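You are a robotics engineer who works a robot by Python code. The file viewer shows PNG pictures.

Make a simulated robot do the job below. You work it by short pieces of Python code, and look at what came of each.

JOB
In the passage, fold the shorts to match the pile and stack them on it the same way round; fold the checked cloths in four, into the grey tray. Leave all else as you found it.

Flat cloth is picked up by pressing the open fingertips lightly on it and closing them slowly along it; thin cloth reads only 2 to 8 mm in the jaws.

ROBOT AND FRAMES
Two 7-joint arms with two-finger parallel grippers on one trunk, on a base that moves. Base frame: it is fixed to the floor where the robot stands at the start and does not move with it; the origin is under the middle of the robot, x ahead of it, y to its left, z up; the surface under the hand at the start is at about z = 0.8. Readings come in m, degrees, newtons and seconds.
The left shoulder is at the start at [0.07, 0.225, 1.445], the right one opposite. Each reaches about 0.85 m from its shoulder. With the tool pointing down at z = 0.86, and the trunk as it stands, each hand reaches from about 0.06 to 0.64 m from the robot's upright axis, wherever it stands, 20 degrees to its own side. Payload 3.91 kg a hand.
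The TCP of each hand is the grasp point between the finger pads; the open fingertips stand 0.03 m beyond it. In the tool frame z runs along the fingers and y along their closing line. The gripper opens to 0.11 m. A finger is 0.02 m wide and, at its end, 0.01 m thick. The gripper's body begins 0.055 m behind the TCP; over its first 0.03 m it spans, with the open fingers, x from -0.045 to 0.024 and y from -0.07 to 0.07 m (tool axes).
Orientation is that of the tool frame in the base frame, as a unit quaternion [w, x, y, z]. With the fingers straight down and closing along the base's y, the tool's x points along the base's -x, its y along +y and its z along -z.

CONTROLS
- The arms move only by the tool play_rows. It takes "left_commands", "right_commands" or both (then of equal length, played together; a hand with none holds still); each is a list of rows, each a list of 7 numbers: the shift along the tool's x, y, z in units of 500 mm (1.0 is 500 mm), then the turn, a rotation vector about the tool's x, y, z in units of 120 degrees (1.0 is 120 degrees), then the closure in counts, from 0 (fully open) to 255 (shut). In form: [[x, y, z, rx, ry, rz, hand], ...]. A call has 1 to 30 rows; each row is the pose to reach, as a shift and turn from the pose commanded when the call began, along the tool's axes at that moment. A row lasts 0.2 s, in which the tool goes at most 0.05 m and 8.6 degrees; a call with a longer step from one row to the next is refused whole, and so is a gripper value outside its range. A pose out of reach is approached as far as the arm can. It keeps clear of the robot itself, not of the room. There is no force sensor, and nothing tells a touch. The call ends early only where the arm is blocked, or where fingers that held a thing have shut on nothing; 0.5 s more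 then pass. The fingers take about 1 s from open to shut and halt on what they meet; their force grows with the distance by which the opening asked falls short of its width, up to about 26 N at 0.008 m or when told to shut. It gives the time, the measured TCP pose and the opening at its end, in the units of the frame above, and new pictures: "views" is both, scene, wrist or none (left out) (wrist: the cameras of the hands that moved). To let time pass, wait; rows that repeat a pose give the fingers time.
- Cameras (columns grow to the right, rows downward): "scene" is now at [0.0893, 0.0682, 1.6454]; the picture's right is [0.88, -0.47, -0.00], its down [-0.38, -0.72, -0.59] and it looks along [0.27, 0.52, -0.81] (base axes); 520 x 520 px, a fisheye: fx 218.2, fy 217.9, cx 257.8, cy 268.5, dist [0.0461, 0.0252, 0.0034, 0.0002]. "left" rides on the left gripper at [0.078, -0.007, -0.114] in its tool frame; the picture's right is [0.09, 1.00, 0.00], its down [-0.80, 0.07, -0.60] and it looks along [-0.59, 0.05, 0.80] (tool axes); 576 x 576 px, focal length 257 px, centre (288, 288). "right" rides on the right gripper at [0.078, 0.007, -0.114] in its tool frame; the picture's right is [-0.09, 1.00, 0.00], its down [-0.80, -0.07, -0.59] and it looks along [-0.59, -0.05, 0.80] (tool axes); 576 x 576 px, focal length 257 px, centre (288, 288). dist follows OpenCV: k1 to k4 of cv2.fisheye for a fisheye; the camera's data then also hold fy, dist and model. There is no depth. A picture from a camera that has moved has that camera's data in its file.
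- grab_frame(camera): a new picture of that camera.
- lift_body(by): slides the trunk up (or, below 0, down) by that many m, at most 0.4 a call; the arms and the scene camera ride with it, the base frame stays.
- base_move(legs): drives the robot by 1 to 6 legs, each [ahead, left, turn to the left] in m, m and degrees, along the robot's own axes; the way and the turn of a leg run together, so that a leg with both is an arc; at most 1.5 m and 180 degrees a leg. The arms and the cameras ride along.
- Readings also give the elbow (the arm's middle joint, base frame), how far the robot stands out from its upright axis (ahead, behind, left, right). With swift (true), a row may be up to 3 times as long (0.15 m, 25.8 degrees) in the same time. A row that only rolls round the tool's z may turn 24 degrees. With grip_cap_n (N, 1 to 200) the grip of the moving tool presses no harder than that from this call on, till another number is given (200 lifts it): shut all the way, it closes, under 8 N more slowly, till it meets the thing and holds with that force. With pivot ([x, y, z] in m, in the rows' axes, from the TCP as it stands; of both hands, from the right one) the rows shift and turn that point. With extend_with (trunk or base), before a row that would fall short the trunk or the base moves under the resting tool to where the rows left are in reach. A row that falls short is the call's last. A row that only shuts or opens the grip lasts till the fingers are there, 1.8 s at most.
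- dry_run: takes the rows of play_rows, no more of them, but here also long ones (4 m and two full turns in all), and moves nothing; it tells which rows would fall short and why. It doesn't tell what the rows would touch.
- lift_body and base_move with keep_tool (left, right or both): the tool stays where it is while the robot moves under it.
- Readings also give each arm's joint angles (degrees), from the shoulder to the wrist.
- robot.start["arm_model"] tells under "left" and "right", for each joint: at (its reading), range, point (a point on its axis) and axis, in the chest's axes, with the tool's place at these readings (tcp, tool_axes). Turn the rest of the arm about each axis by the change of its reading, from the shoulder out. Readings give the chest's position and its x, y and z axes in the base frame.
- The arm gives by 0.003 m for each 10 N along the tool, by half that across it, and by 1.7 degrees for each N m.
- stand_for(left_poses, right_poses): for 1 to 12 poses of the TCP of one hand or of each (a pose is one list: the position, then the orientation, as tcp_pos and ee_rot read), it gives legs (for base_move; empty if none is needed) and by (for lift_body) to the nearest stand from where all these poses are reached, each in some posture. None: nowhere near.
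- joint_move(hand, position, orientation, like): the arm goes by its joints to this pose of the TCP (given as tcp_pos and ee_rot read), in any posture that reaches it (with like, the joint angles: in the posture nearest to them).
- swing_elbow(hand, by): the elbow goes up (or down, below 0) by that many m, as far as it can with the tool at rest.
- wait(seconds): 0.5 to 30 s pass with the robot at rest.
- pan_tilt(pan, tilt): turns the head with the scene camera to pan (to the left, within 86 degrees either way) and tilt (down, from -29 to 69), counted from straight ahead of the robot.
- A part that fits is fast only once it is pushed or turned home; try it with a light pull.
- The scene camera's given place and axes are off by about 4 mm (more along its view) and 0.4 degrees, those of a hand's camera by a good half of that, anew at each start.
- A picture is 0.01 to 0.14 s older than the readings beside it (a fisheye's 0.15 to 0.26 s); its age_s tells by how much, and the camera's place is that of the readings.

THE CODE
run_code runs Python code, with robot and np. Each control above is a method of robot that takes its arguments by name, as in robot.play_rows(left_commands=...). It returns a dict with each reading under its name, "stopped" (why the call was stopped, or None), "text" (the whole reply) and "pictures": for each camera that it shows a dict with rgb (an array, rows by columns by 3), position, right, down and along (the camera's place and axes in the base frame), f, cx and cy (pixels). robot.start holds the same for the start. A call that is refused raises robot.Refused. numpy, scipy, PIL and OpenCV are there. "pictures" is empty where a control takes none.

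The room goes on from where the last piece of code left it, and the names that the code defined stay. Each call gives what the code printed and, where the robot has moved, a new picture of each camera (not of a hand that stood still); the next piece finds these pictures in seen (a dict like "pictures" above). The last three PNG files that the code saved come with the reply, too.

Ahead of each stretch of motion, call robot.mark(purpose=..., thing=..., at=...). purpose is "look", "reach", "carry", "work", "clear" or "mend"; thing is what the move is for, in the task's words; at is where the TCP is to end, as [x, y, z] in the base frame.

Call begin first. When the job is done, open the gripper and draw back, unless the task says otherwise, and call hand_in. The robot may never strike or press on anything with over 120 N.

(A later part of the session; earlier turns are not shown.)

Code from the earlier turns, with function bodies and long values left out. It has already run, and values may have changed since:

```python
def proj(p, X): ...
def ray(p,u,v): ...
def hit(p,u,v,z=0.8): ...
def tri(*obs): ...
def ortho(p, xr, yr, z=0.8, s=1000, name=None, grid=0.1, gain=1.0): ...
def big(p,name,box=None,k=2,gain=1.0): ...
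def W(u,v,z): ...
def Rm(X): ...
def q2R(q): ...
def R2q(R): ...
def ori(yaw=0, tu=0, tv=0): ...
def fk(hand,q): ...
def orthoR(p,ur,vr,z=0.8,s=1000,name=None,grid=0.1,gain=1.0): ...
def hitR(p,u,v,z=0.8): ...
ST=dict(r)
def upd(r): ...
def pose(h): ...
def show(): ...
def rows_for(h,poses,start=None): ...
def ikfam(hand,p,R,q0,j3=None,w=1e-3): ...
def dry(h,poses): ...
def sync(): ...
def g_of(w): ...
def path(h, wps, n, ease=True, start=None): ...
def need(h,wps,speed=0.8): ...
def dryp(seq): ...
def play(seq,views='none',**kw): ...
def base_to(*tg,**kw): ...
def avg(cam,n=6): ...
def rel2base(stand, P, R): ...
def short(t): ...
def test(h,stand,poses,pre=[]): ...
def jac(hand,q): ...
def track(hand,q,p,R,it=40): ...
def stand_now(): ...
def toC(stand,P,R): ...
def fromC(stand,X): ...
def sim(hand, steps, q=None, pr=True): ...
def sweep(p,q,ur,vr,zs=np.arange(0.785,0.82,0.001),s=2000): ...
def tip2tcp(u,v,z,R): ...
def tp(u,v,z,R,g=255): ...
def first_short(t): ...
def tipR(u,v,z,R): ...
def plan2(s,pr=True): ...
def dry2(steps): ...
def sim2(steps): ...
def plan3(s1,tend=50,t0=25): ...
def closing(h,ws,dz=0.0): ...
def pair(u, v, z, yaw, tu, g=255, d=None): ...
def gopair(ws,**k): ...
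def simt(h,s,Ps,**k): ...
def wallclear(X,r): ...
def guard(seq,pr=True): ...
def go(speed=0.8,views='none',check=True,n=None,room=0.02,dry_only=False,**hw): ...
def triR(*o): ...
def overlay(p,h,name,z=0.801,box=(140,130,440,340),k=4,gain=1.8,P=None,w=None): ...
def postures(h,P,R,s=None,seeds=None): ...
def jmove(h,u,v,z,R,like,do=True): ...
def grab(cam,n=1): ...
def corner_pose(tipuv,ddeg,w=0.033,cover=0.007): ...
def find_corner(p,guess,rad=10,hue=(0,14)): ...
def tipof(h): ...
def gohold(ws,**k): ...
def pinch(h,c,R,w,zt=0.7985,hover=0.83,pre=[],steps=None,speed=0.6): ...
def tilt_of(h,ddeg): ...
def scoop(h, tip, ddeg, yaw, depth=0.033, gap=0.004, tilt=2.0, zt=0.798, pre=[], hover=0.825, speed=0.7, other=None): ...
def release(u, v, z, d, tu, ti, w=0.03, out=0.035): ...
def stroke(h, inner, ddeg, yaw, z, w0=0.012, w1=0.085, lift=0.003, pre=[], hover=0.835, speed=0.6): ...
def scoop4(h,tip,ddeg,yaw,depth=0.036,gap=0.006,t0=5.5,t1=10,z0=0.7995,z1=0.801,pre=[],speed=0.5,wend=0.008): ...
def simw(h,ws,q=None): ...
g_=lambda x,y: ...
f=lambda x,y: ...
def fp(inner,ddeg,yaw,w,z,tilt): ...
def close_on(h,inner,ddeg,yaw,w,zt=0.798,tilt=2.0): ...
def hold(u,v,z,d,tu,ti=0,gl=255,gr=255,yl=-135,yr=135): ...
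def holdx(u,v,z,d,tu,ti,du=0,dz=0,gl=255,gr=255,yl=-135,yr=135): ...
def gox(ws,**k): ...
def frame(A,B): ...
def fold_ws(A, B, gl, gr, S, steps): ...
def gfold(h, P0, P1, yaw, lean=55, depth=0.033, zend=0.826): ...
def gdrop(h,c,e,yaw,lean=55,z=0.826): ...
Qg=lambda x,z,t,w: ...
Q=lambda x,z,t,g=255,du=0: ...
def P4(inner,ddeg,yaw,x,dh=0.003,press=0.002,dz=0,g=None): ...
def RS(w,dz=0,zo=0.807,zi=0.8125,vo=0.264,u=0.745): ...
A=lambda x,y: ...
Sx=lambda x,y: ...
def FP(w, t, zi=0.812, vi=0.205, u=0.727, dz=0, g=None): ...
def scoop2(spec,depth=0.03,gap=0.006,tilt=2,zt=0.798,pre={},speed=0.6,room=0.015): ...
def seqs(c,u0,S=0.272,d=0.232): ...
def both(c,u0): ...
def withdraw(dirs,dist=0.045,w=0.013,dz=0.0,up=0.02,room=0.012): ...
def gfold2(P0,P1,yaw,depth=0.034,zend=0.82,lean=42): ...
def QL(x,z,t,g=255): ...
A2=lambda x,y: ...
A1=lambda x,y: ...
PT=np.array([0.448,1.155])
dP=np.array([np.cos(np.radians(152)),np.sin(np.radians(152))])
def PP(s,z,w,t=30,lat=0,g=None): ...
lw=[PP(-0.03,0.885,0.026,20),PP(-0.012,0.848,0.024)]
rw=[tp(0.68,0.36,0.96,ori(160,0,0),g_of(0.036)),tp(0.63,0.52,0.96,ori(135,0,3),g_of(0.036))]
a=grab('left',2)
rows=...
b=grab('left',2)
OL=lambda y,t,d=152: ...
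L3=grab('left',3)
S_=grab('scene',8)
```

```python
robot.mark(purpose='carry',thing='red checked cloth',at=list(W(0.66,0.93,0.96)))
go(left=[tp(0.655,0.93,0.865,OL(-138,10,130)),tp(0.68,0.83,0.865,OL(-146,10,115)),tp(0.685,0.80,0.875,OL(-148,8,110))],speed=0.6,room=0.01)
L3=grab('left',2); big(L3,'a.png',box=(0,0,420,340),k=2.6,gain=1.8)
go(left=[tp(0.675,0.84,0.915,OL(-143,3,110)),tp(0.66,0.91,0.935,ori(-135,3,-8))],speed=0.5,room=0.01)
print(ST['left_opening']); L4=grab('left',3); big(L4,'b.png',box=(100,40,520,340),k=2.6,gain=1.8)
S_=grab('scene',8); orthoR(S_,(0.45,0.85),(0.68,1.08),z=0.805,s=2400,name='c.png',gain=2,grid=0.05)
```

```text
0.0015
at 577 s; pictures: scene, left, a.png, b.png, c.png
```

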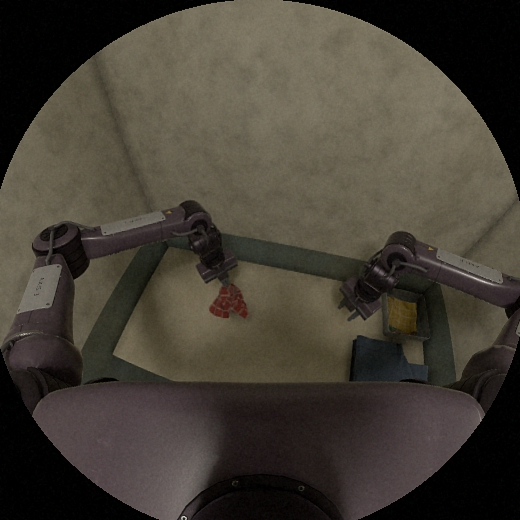

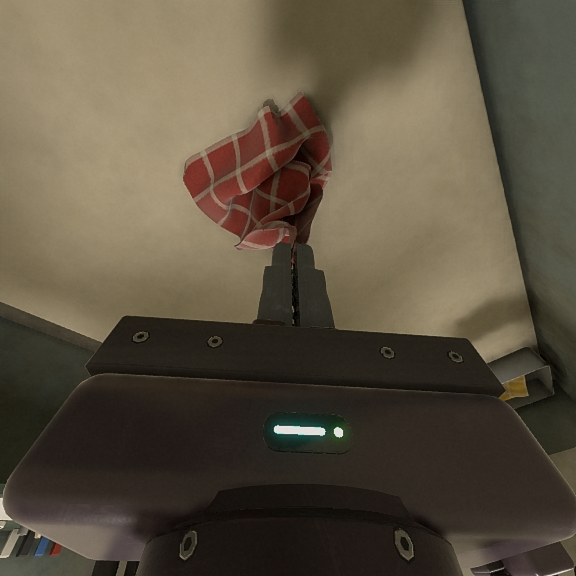

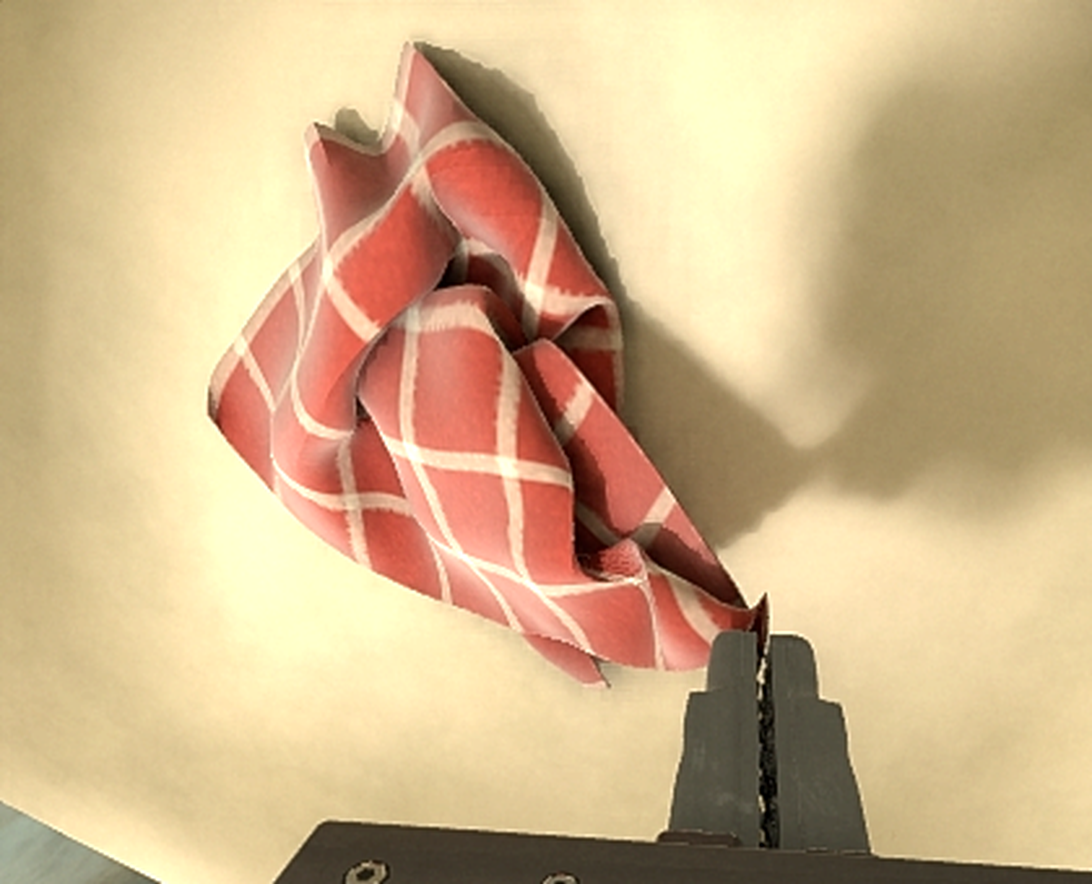

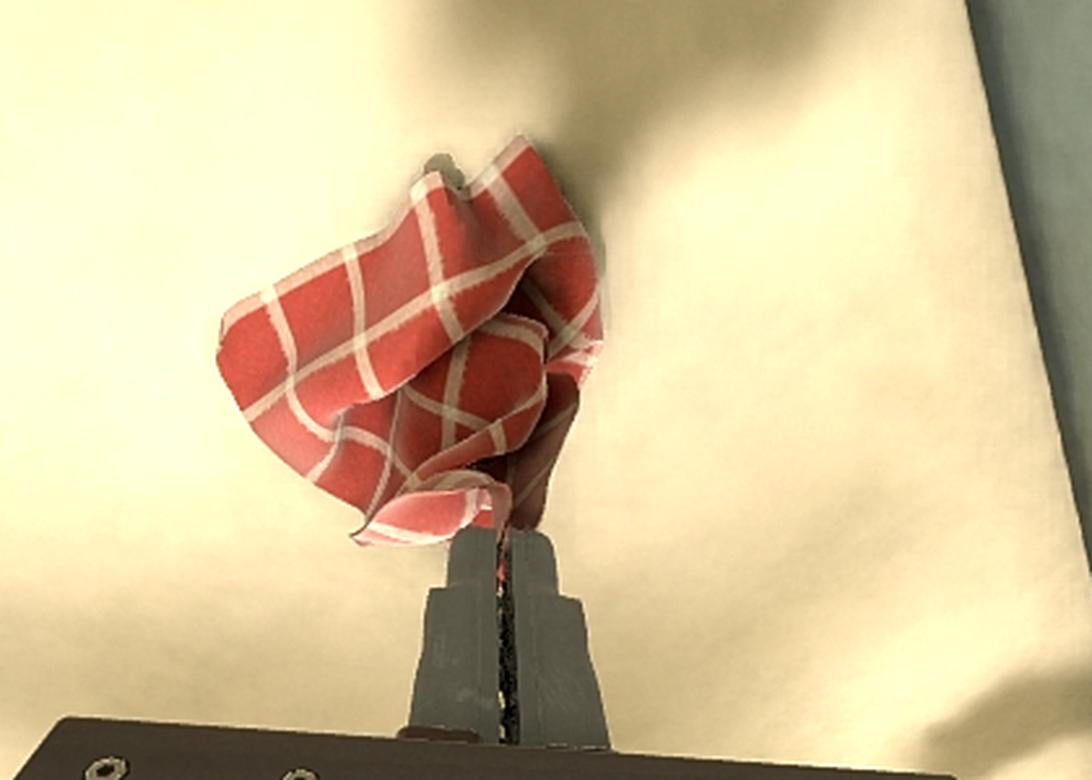

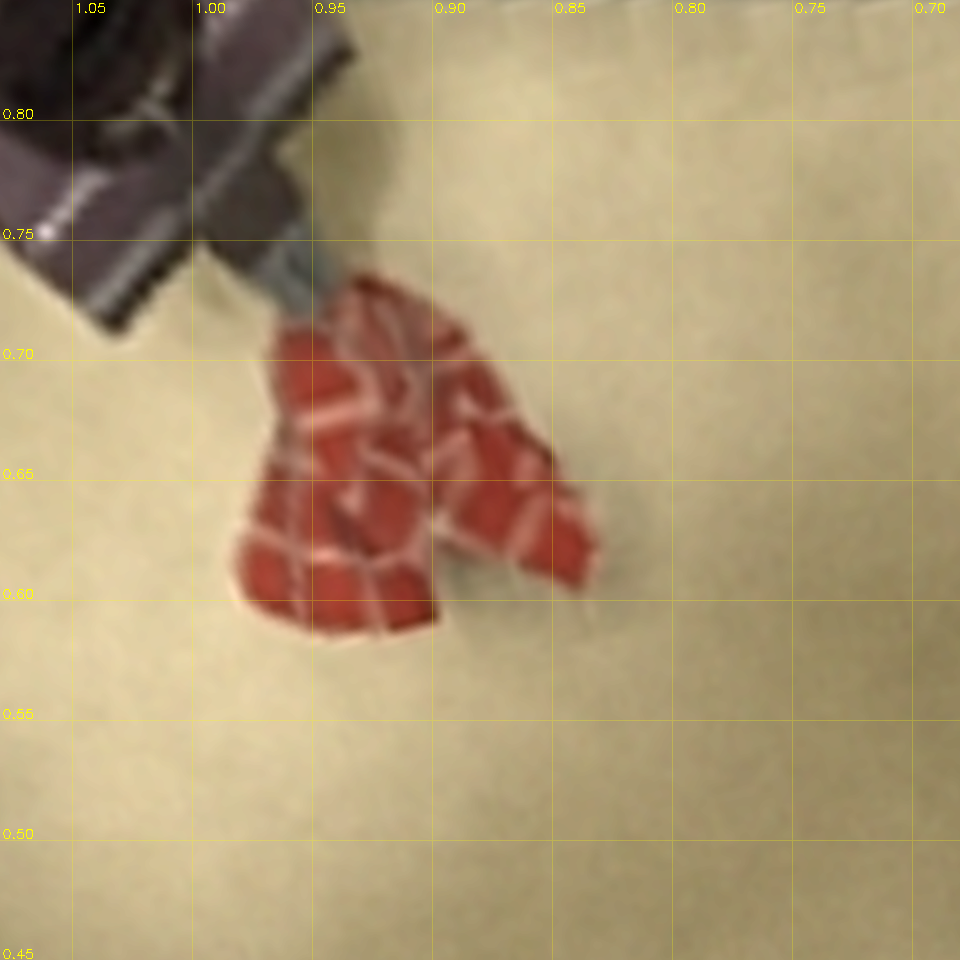

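```python
robot.mark(purpose='reach',thing='red checked cloth',at=list(W(0.605,0.82,0.89)))
lw=[tp(0.665,0.96,0.922,ori(-135,3,-15)),tp(0.67,1.005,0.89,ori(-135,3,-22))]
rw=[tp(0.615,0.66,0.93,ori(135,1,4),g_of(0.036)),tp(0.60,0.805,0.862,ori(135,3,6),g_of(0.034))]
go(left=lw,right=rw,speed=0.6,room=0.01)
R3=grab('right',4); big(R3,'a.png',box=(100,90,400,330),k=3.8,gain=2.0)
L4=grab('left',3); big(L4,'b.png',box=(100,40,520,340),k=2.6,gain=1.6)
S_=grab('scene',8); orthoR(R3,(0.54,0.76),(0.78,1.02),z=0.805,s=4000,name='c.png',gain=2,grid=0.05)
```

```text
at 580 s; pictures: scene, right, left, a.png, b.png, c.png
```

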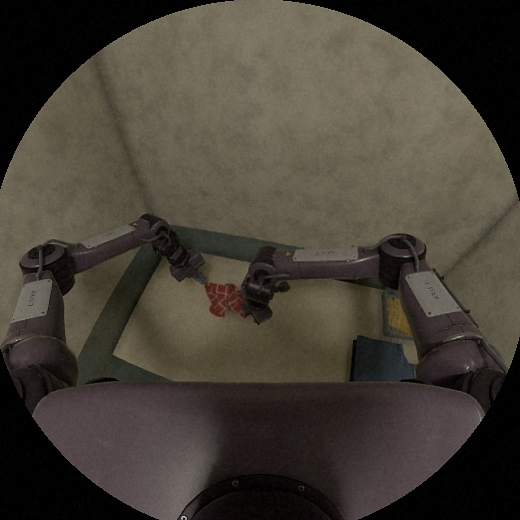

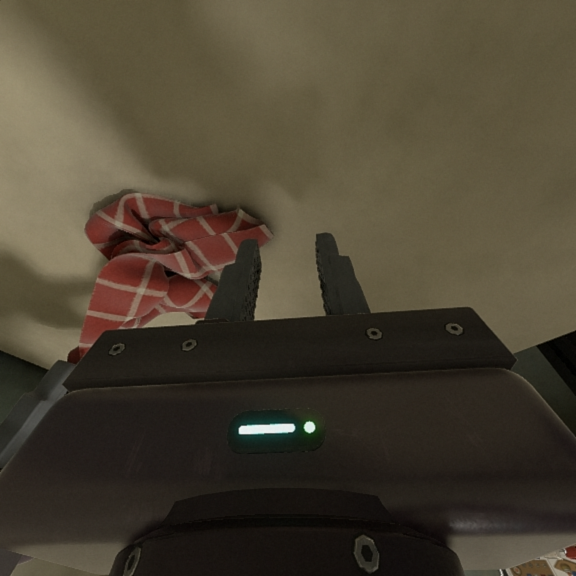

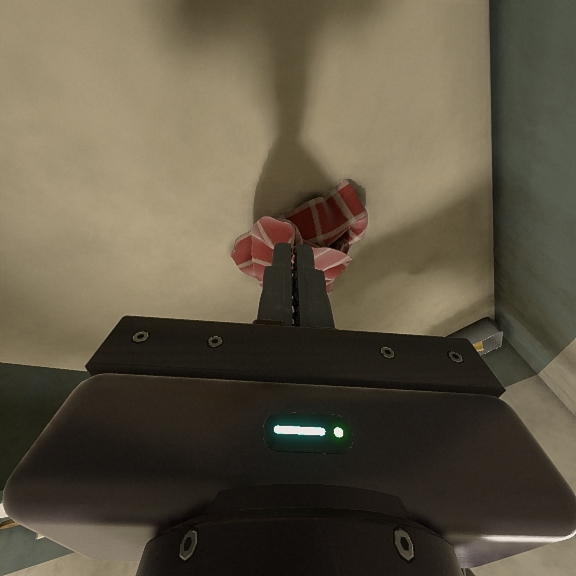

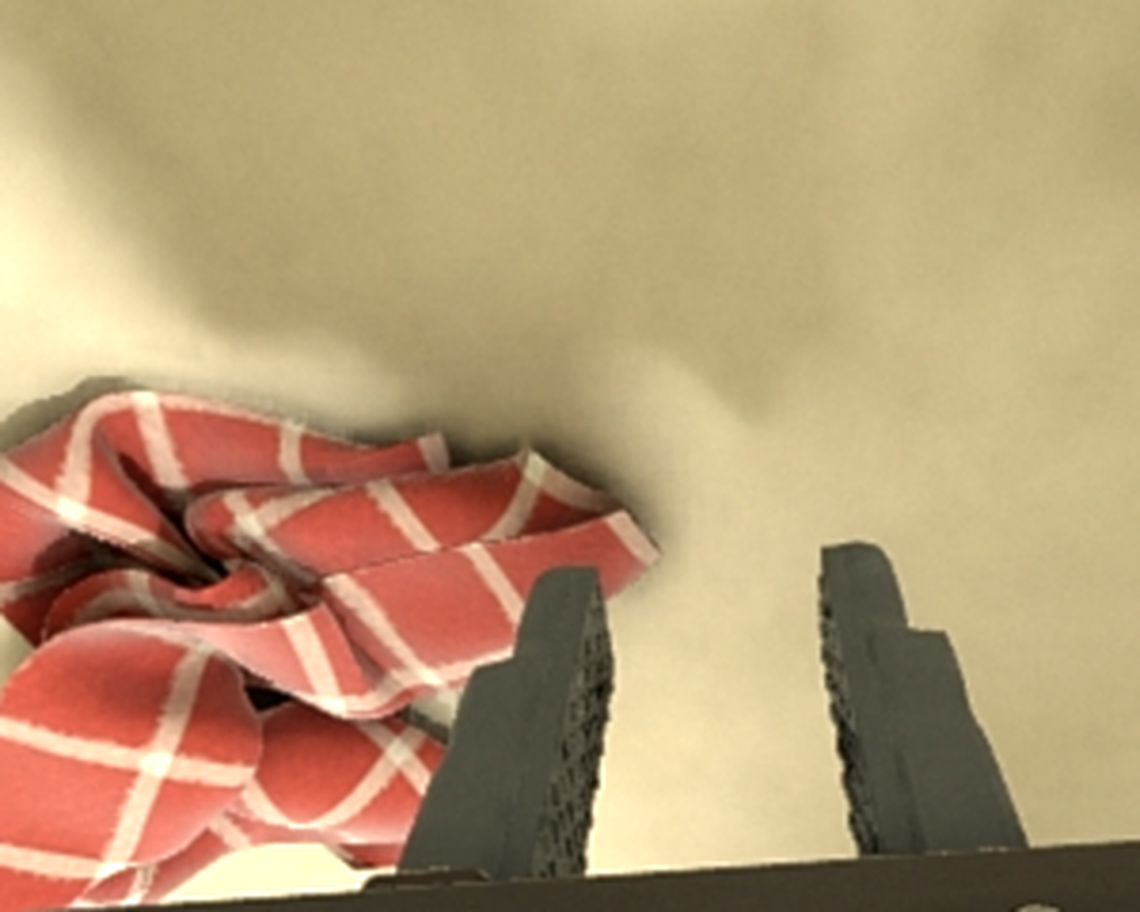

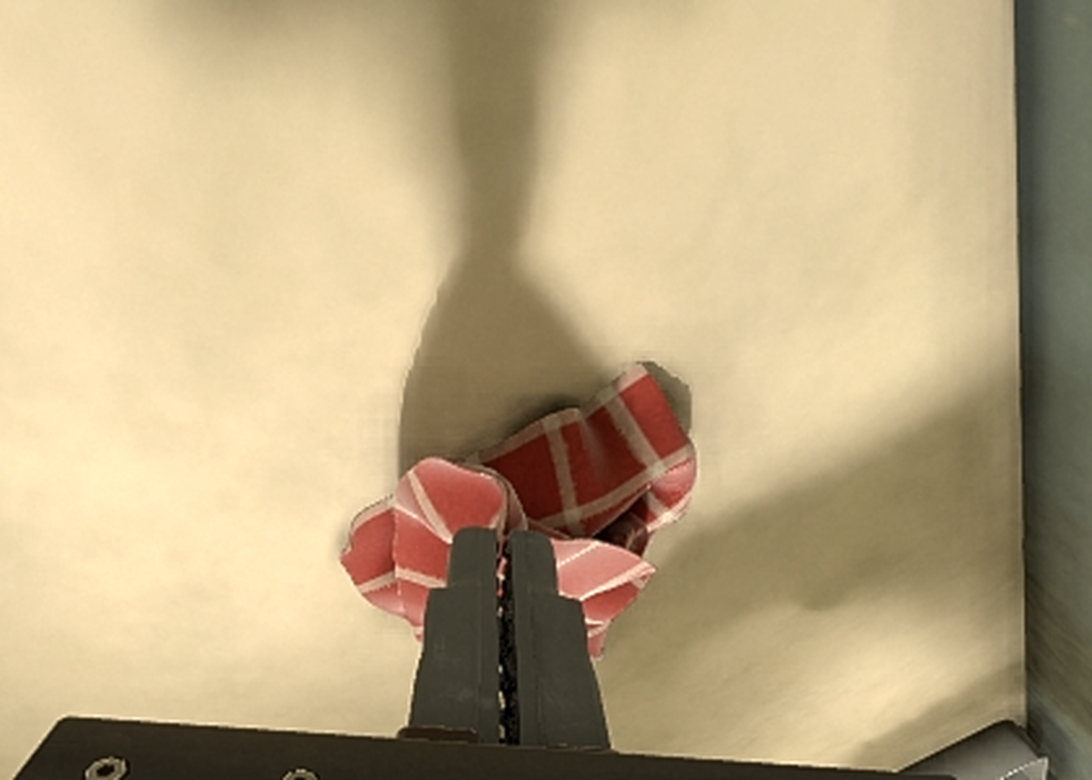

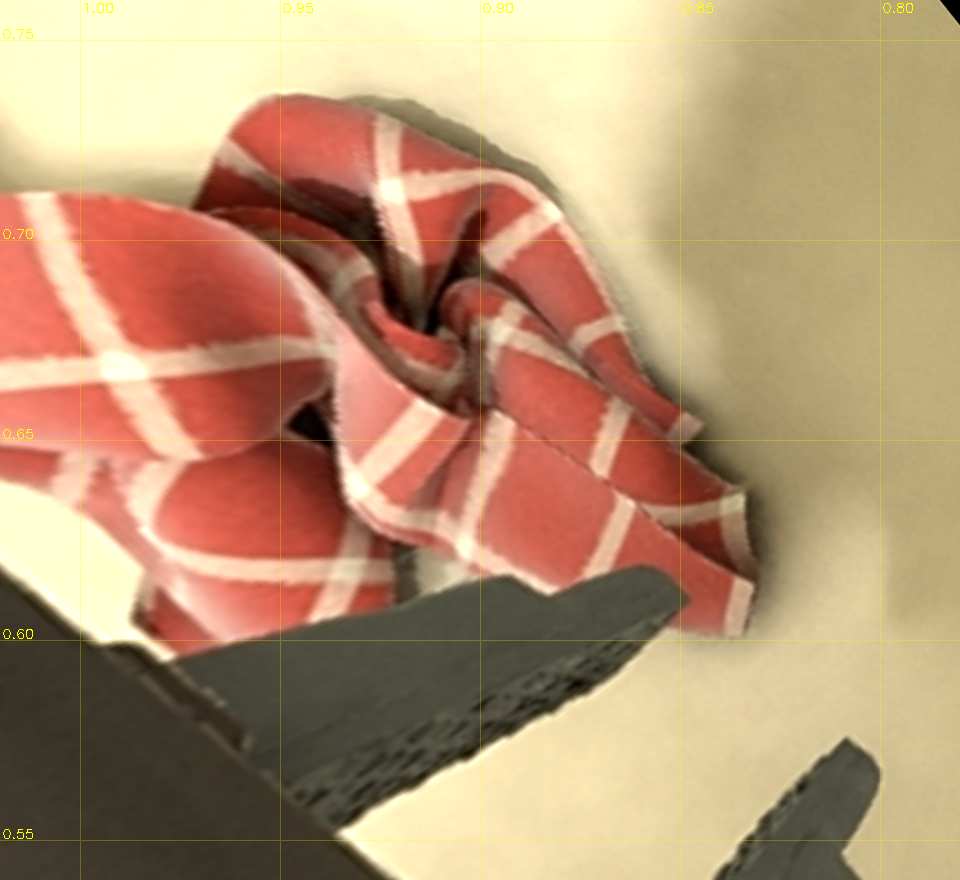

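```python
robot.mark(purpose='reach',thing='red checked cloth',at=list(W(0.612,0.843,0.84)))
go(right=[tp(0.606,0.822,0.857,ori(98,1,4),g_of(0.028)),tp(0.615,0.842,0.843,ori(60,0,0),g_of(0.026))],speed=0.8,room=0.01)
show(); R4=grab('right',4); big(R4,'a.png',box=(190,150,390,320),k=5.5,gain=2.0); big(R3,'b.png',box=(190,150,390,320),k=5.5,gain=2.0)
```

```text
left room [0.6683 1.0178 0.9172] z [ 0.05 -0.38 -0.92] x [ 0.71  0.66 -0.23] open 0.0015 elbow [0.39 1.16 1.29] [75.9, 41.5, -103.9, 72.1, -54.7, 16.9, -26.3]
right room [0.615  0.8414 0.8732] z [ 0.  0. -1.] x [-0.5  -0.87 -0.  ] open 0.0277 elbow [0.57 0.56 1.21] [61.7, 1.5, -92.0, 64.3, -74.2, -24.2, 103.3]
base [0.199 0.692] 13.8 chest z 1.3549 out [0.63, 0.26, 0.48, 0.28] stopped None t 584.3
at 584 s; pictures: scene, right, a.png, b.png
```

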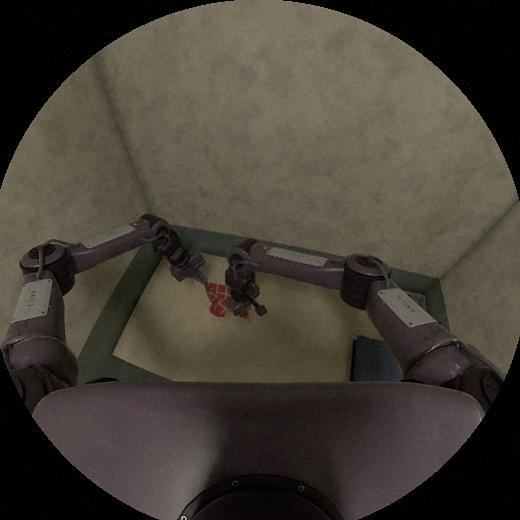

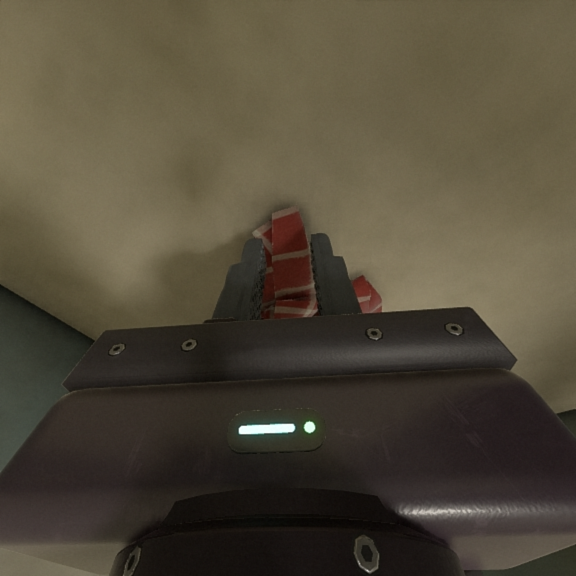

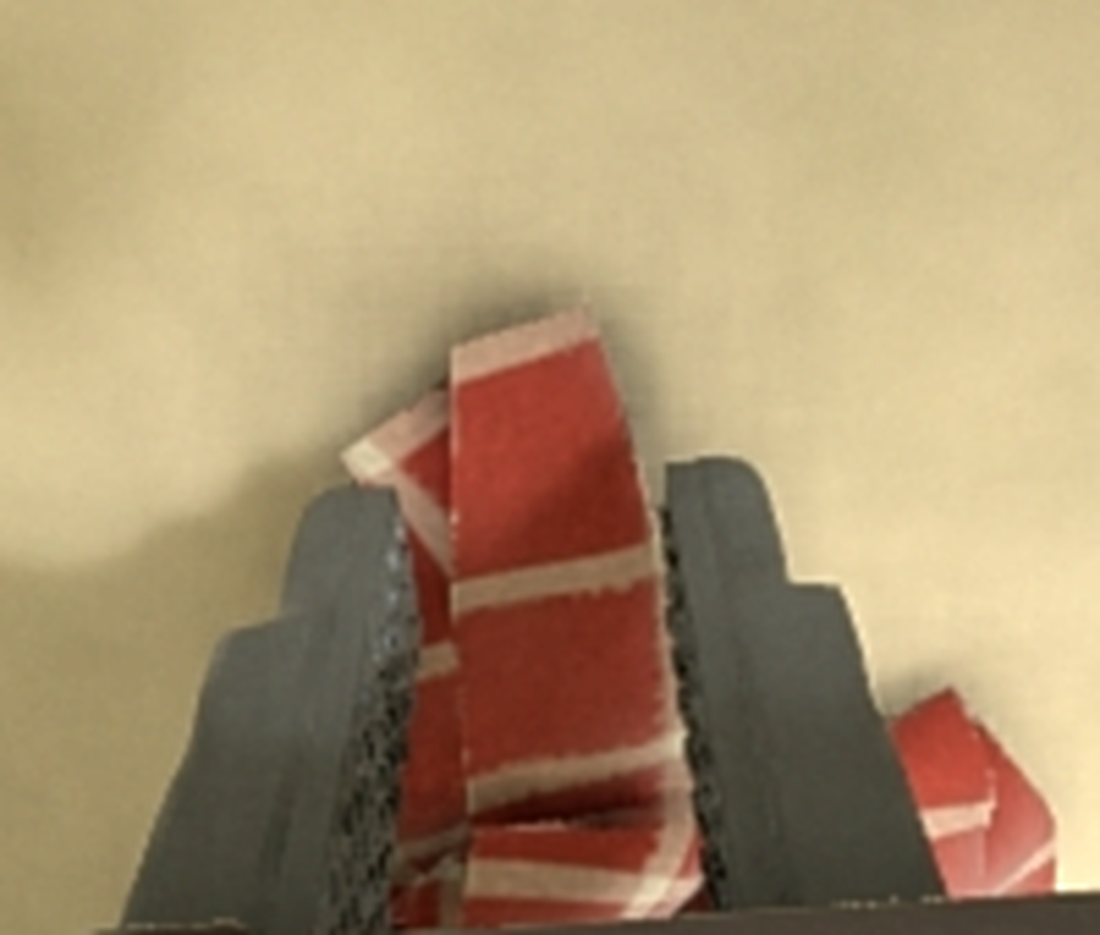

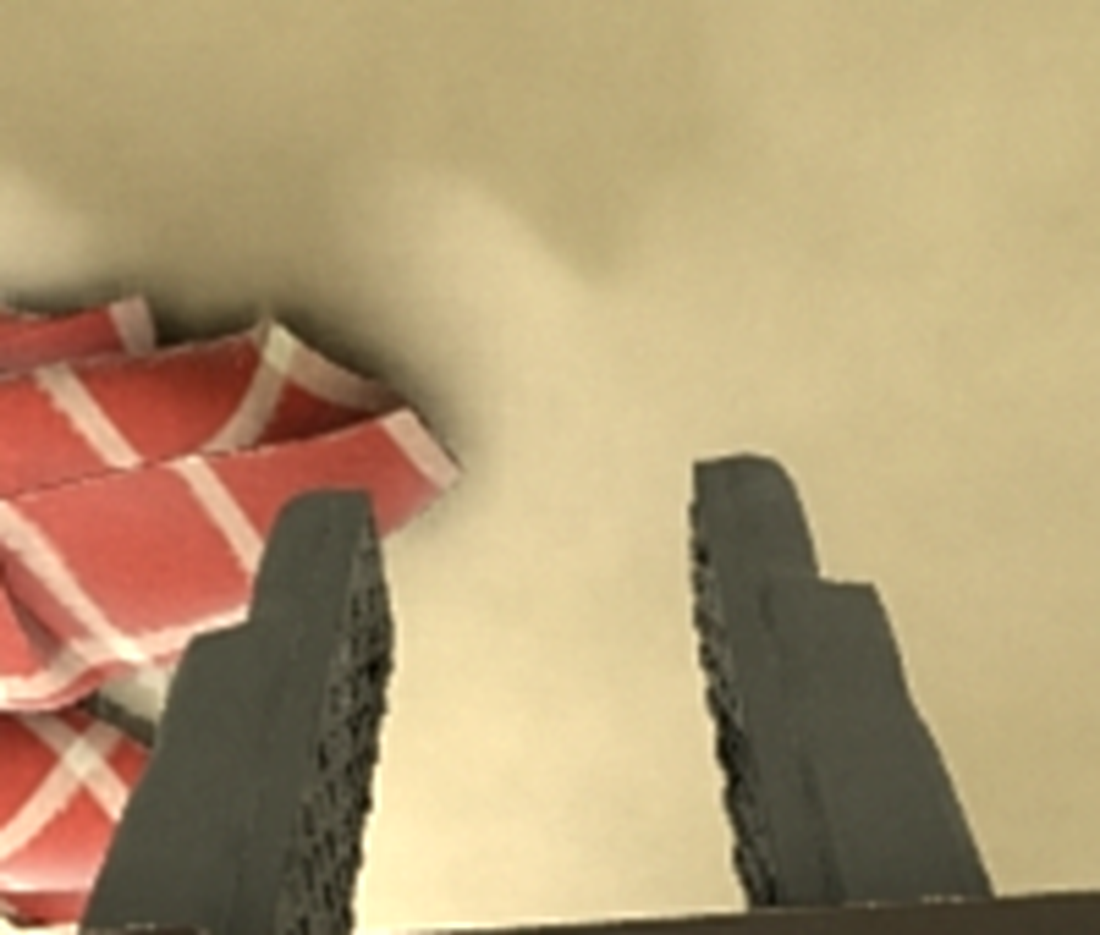

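```python
B4=lambda x,y:(R4,190+x/5.5-0.41,150+y/5.5-0.41); B3=lambda x,y:(R3,190+x/5.5-0.41,150+y/5.5-0.41)
for k,(p,q) in {'tip':((452,347),(408,408)),'fold':((590,305),(465,472)),'line1 edge':((452,598),(188,462)),'hem2':((342,457),(272,318)),'line2 edge':((468,797),(0,503))}.items(): print(k,triR(B4(*p),B3(*q)))
print(hitR(R4,*B4(650,556)[1:],0.812),hitR(R4,*B4(650,556)[1:],0.82))
```

```text
tip (array([0.6161, 0.8244, 0.8189]), [[0.1, -0.2], [-0.2, -0.0]])
fold (array([0.6012, 0.8334, 0.8067]), [[0.1, -0.4], [-0.3, 0.0]])
line1 edge (array([0.6356, 0.8509, 0.8236]), [[0.0, -0.2], [-0.2, 0.0]])
hem2 (array([0.638 , 0.8291, 0.8146]), [[-0.0, -0.6], [-0.5, 0.2]])
line2 edge (array([0.654 , 0.8791, 0.8227]), [[-0.2, -1.4], [-1.2, 0.8]])
[0.61331382 0.86665047 0.812     ] [0.61138569 0.86259842 0.82      ]
at 584 s; pictures: none, as the robot has not moved
```

```python
E=np.array([0.622,0.8325]); nn=np.array([0.809,-0.588]); INr=E-0.017*nn
def RQ(w,z=0.8085,g=None): c=INr+nn*w/2; return tp(c[0],c[1],z,ori(54,0,0),g_of(w) if g is None else g)
robot.mark(purpose='reach',thing='red checked cloth',at=list(W(0.609,0.842,0.838)))
go(right=[RQ(0.025,0.828),RQ(0.025)],speed=0.35,room=0.01)
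a=grab('right',2); big(a,'a.png',box=(190,150,390,320),k=5,gain=2.0)
play({'right':[RQ(w) for w in (0.021,0.017,0.013)]+[RQ(0.003,g=255)]*2}); print(ST['right_opening'],tipof('right'))
b=grab('right',2); big(b,'b.png',box=(190,150,390,320),k=5,gain=2.0)
```

```text
0.0016 [0.60897097 0.84103865 0.80850006]
at 587 s; pictures: scene, right, a.png, b.png
```

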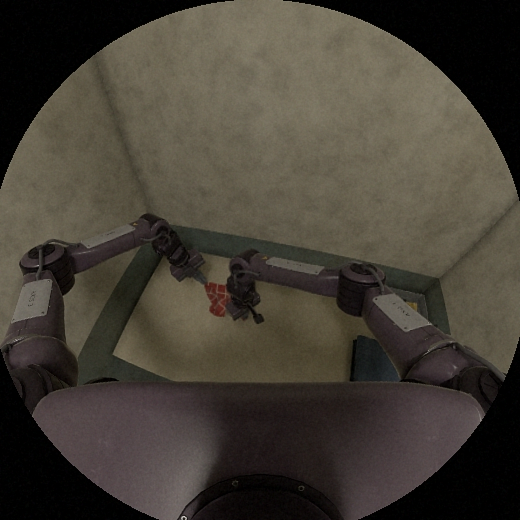

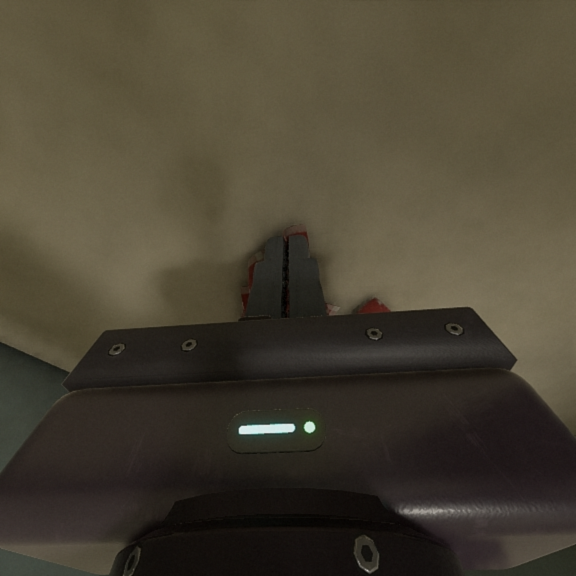

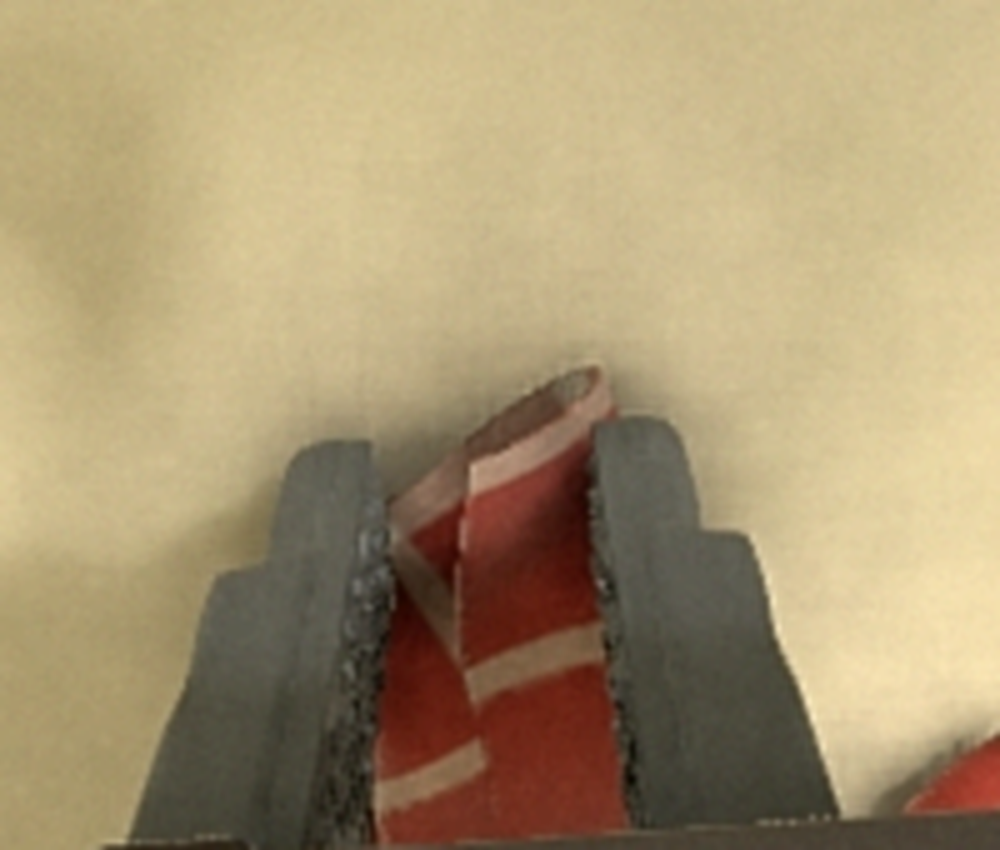

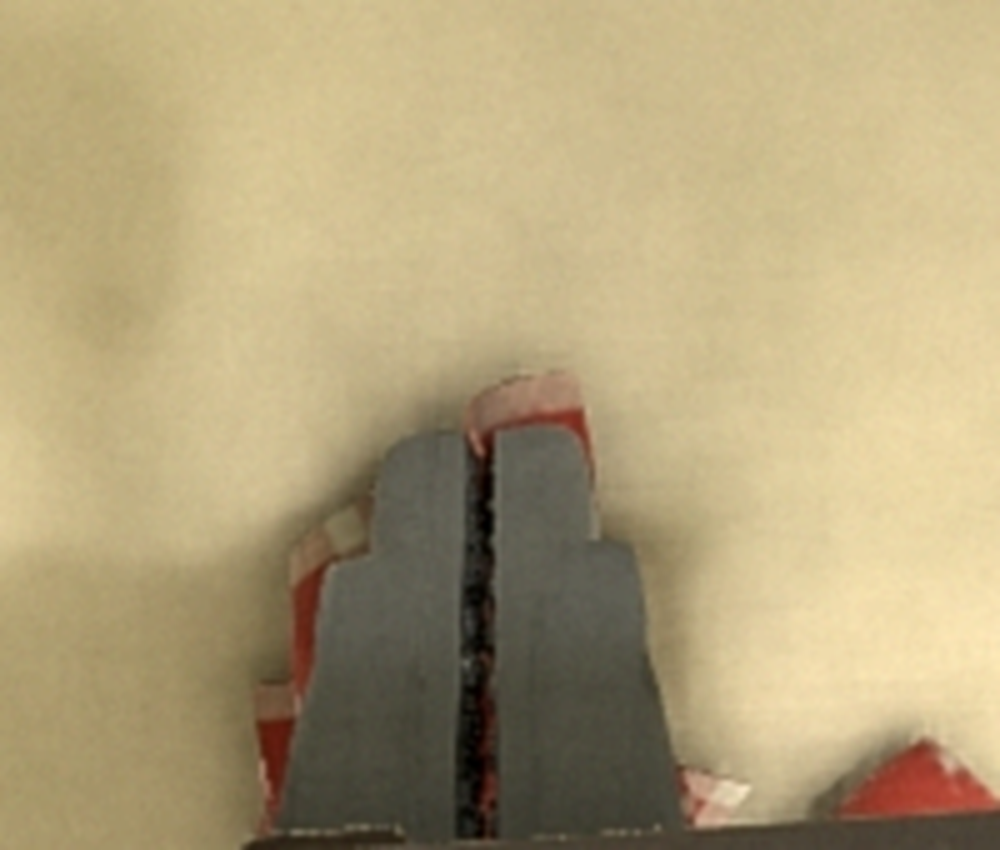

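```python
robot.mark(purpose='work',thing='red checked cloth',at=list(W(0.55,0.74,1.12)))
lw=[tp(0.655,1.005,0.91,ori(-132,6,-19)),tp(0.62,0.99,0.98,ori(-126,12,-14)),tp(0.575,0.975,1.05,ori(-122,15,-11)),tp(0.55,0.967,1.095,ori(-120,16,-10))]
rw=[tp(0.605,0.82,0.87,ori(62,3,3)),tp(0.595,0.775,0.97,ori(80,10,7)),tp(0.57,0.75,1.05,ori(94,14,9)),tp(0.55,0.737,1.095,ori(100,16,10))]
go(left=lw,right=rw,speed=0.55,room=0.01)
print(ST['left_opening'],ST['right_opening']); L2=grab('left'); R2=grab('right'); S_=grab('scene',4)
big(L2,'a.png',box=(130,80,460,340),k=3,gain=1.6); big(R2,'b.png',box=(130,80,460,340),k=3,gain=1.8); big(S_,'c.png',box=(160,240,330,370),k=6.5,gain=1.9)
```

```text
0.0015 0.0016
at 592 s; pictures: scene, right, left, a.png, b.png, c.png
```

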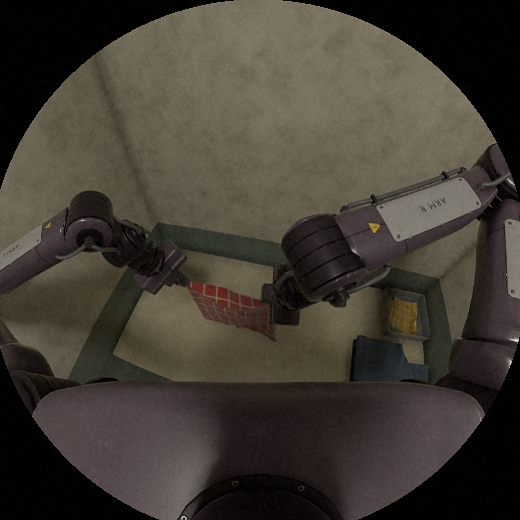

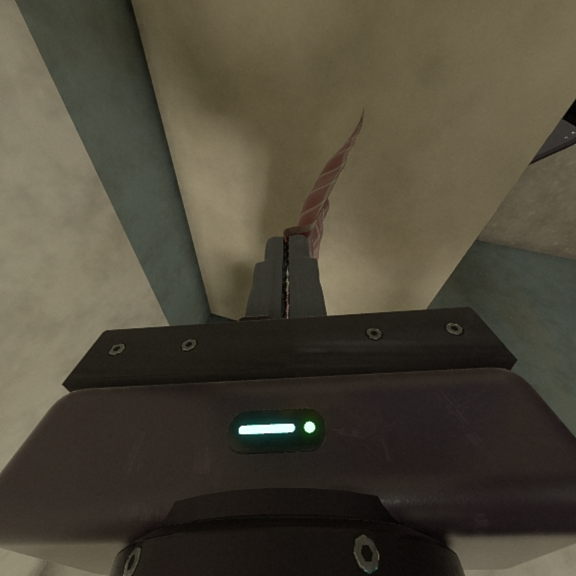

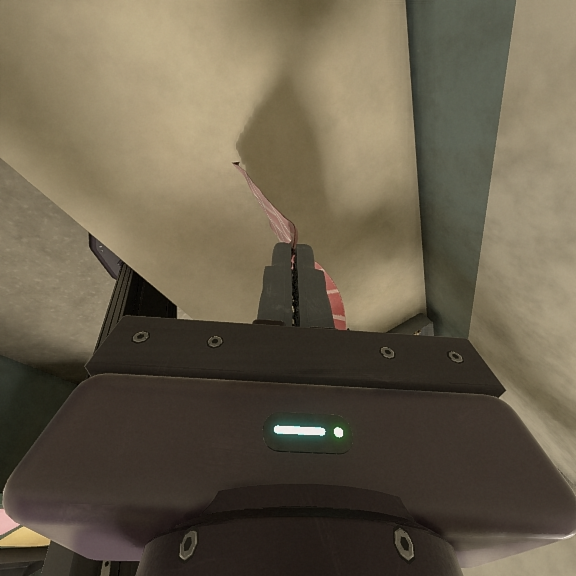

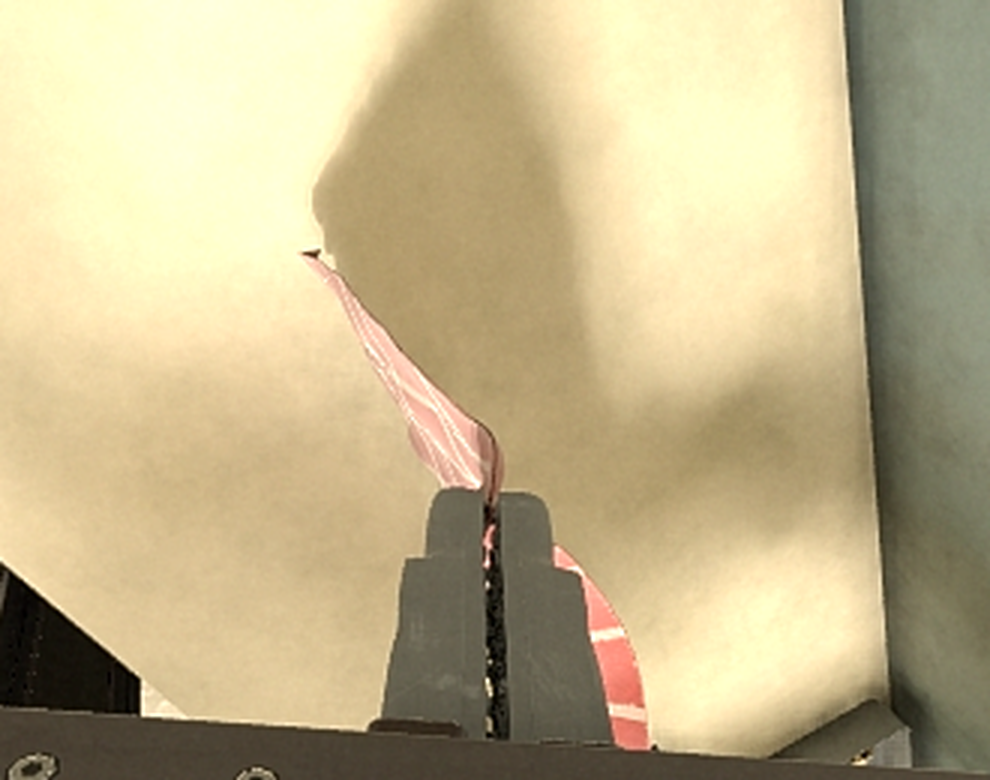

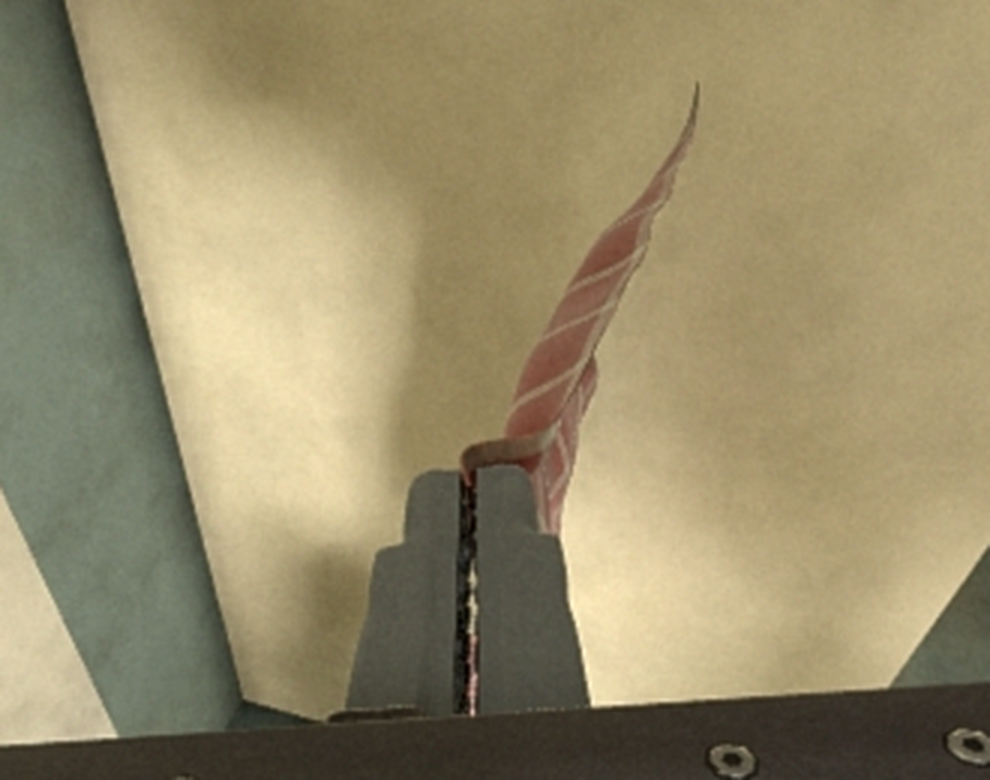

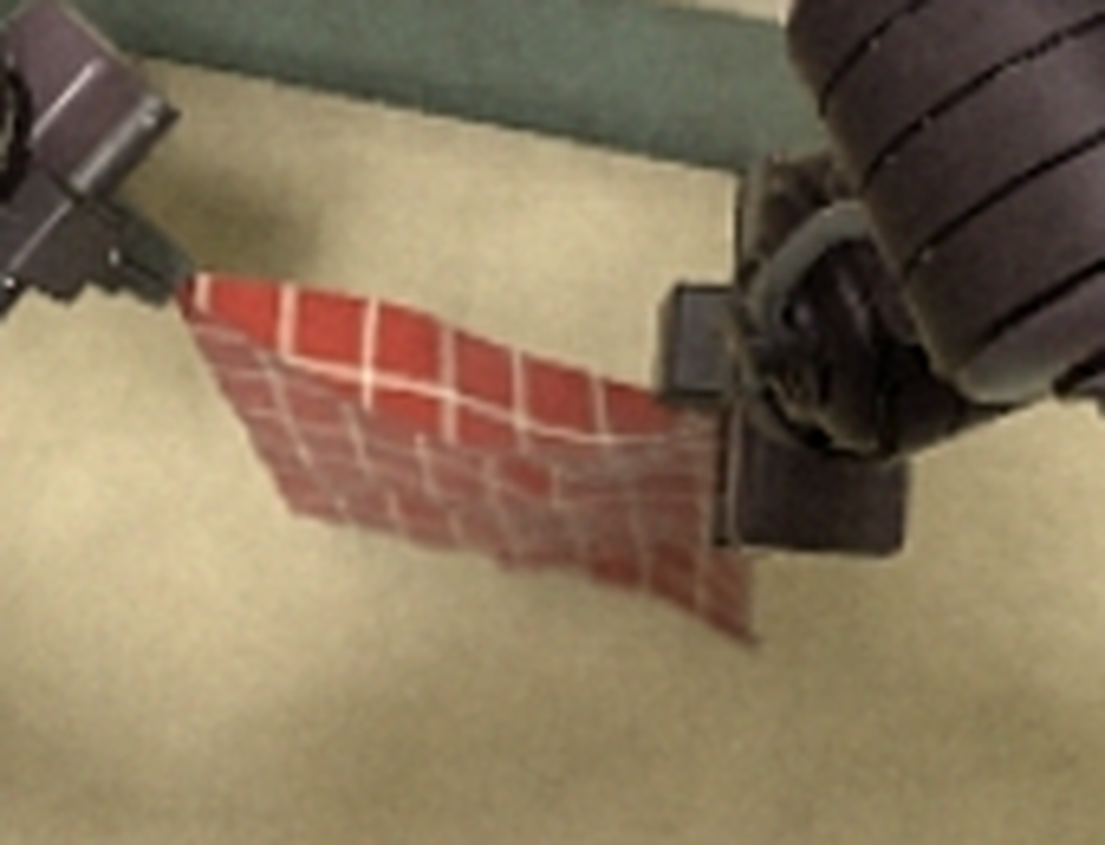

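```python
L2=grab('left'); R2=grab('right'); S_=grab('scene',4)
big(L2,'a.png',box=(190,120,330,260),k=6,gain=1.6); big(R2,'b.png',box=(270,80,410,260),k=5,gain=1.8); big(S_,'c.png',box=(180,270,300,350),k=9,gain=1.9)
print(triR((L2,236,164),(S_,160+292/6.5,240+513/6.5)),triR((R2,363,108),(S_,160+760/6.5,240+643/6.5)))
```

```text
(array([0.5523, 0.9654, 0.8459]), [[-2.8, 0.2], [0.7, -0.8]]) (array([0.5352, 0.7069, 0.8556]), [[-2.3, 2.4], [0.6, 0.8]])
at 593 s; pictures: a.png, b.png, c.png
```

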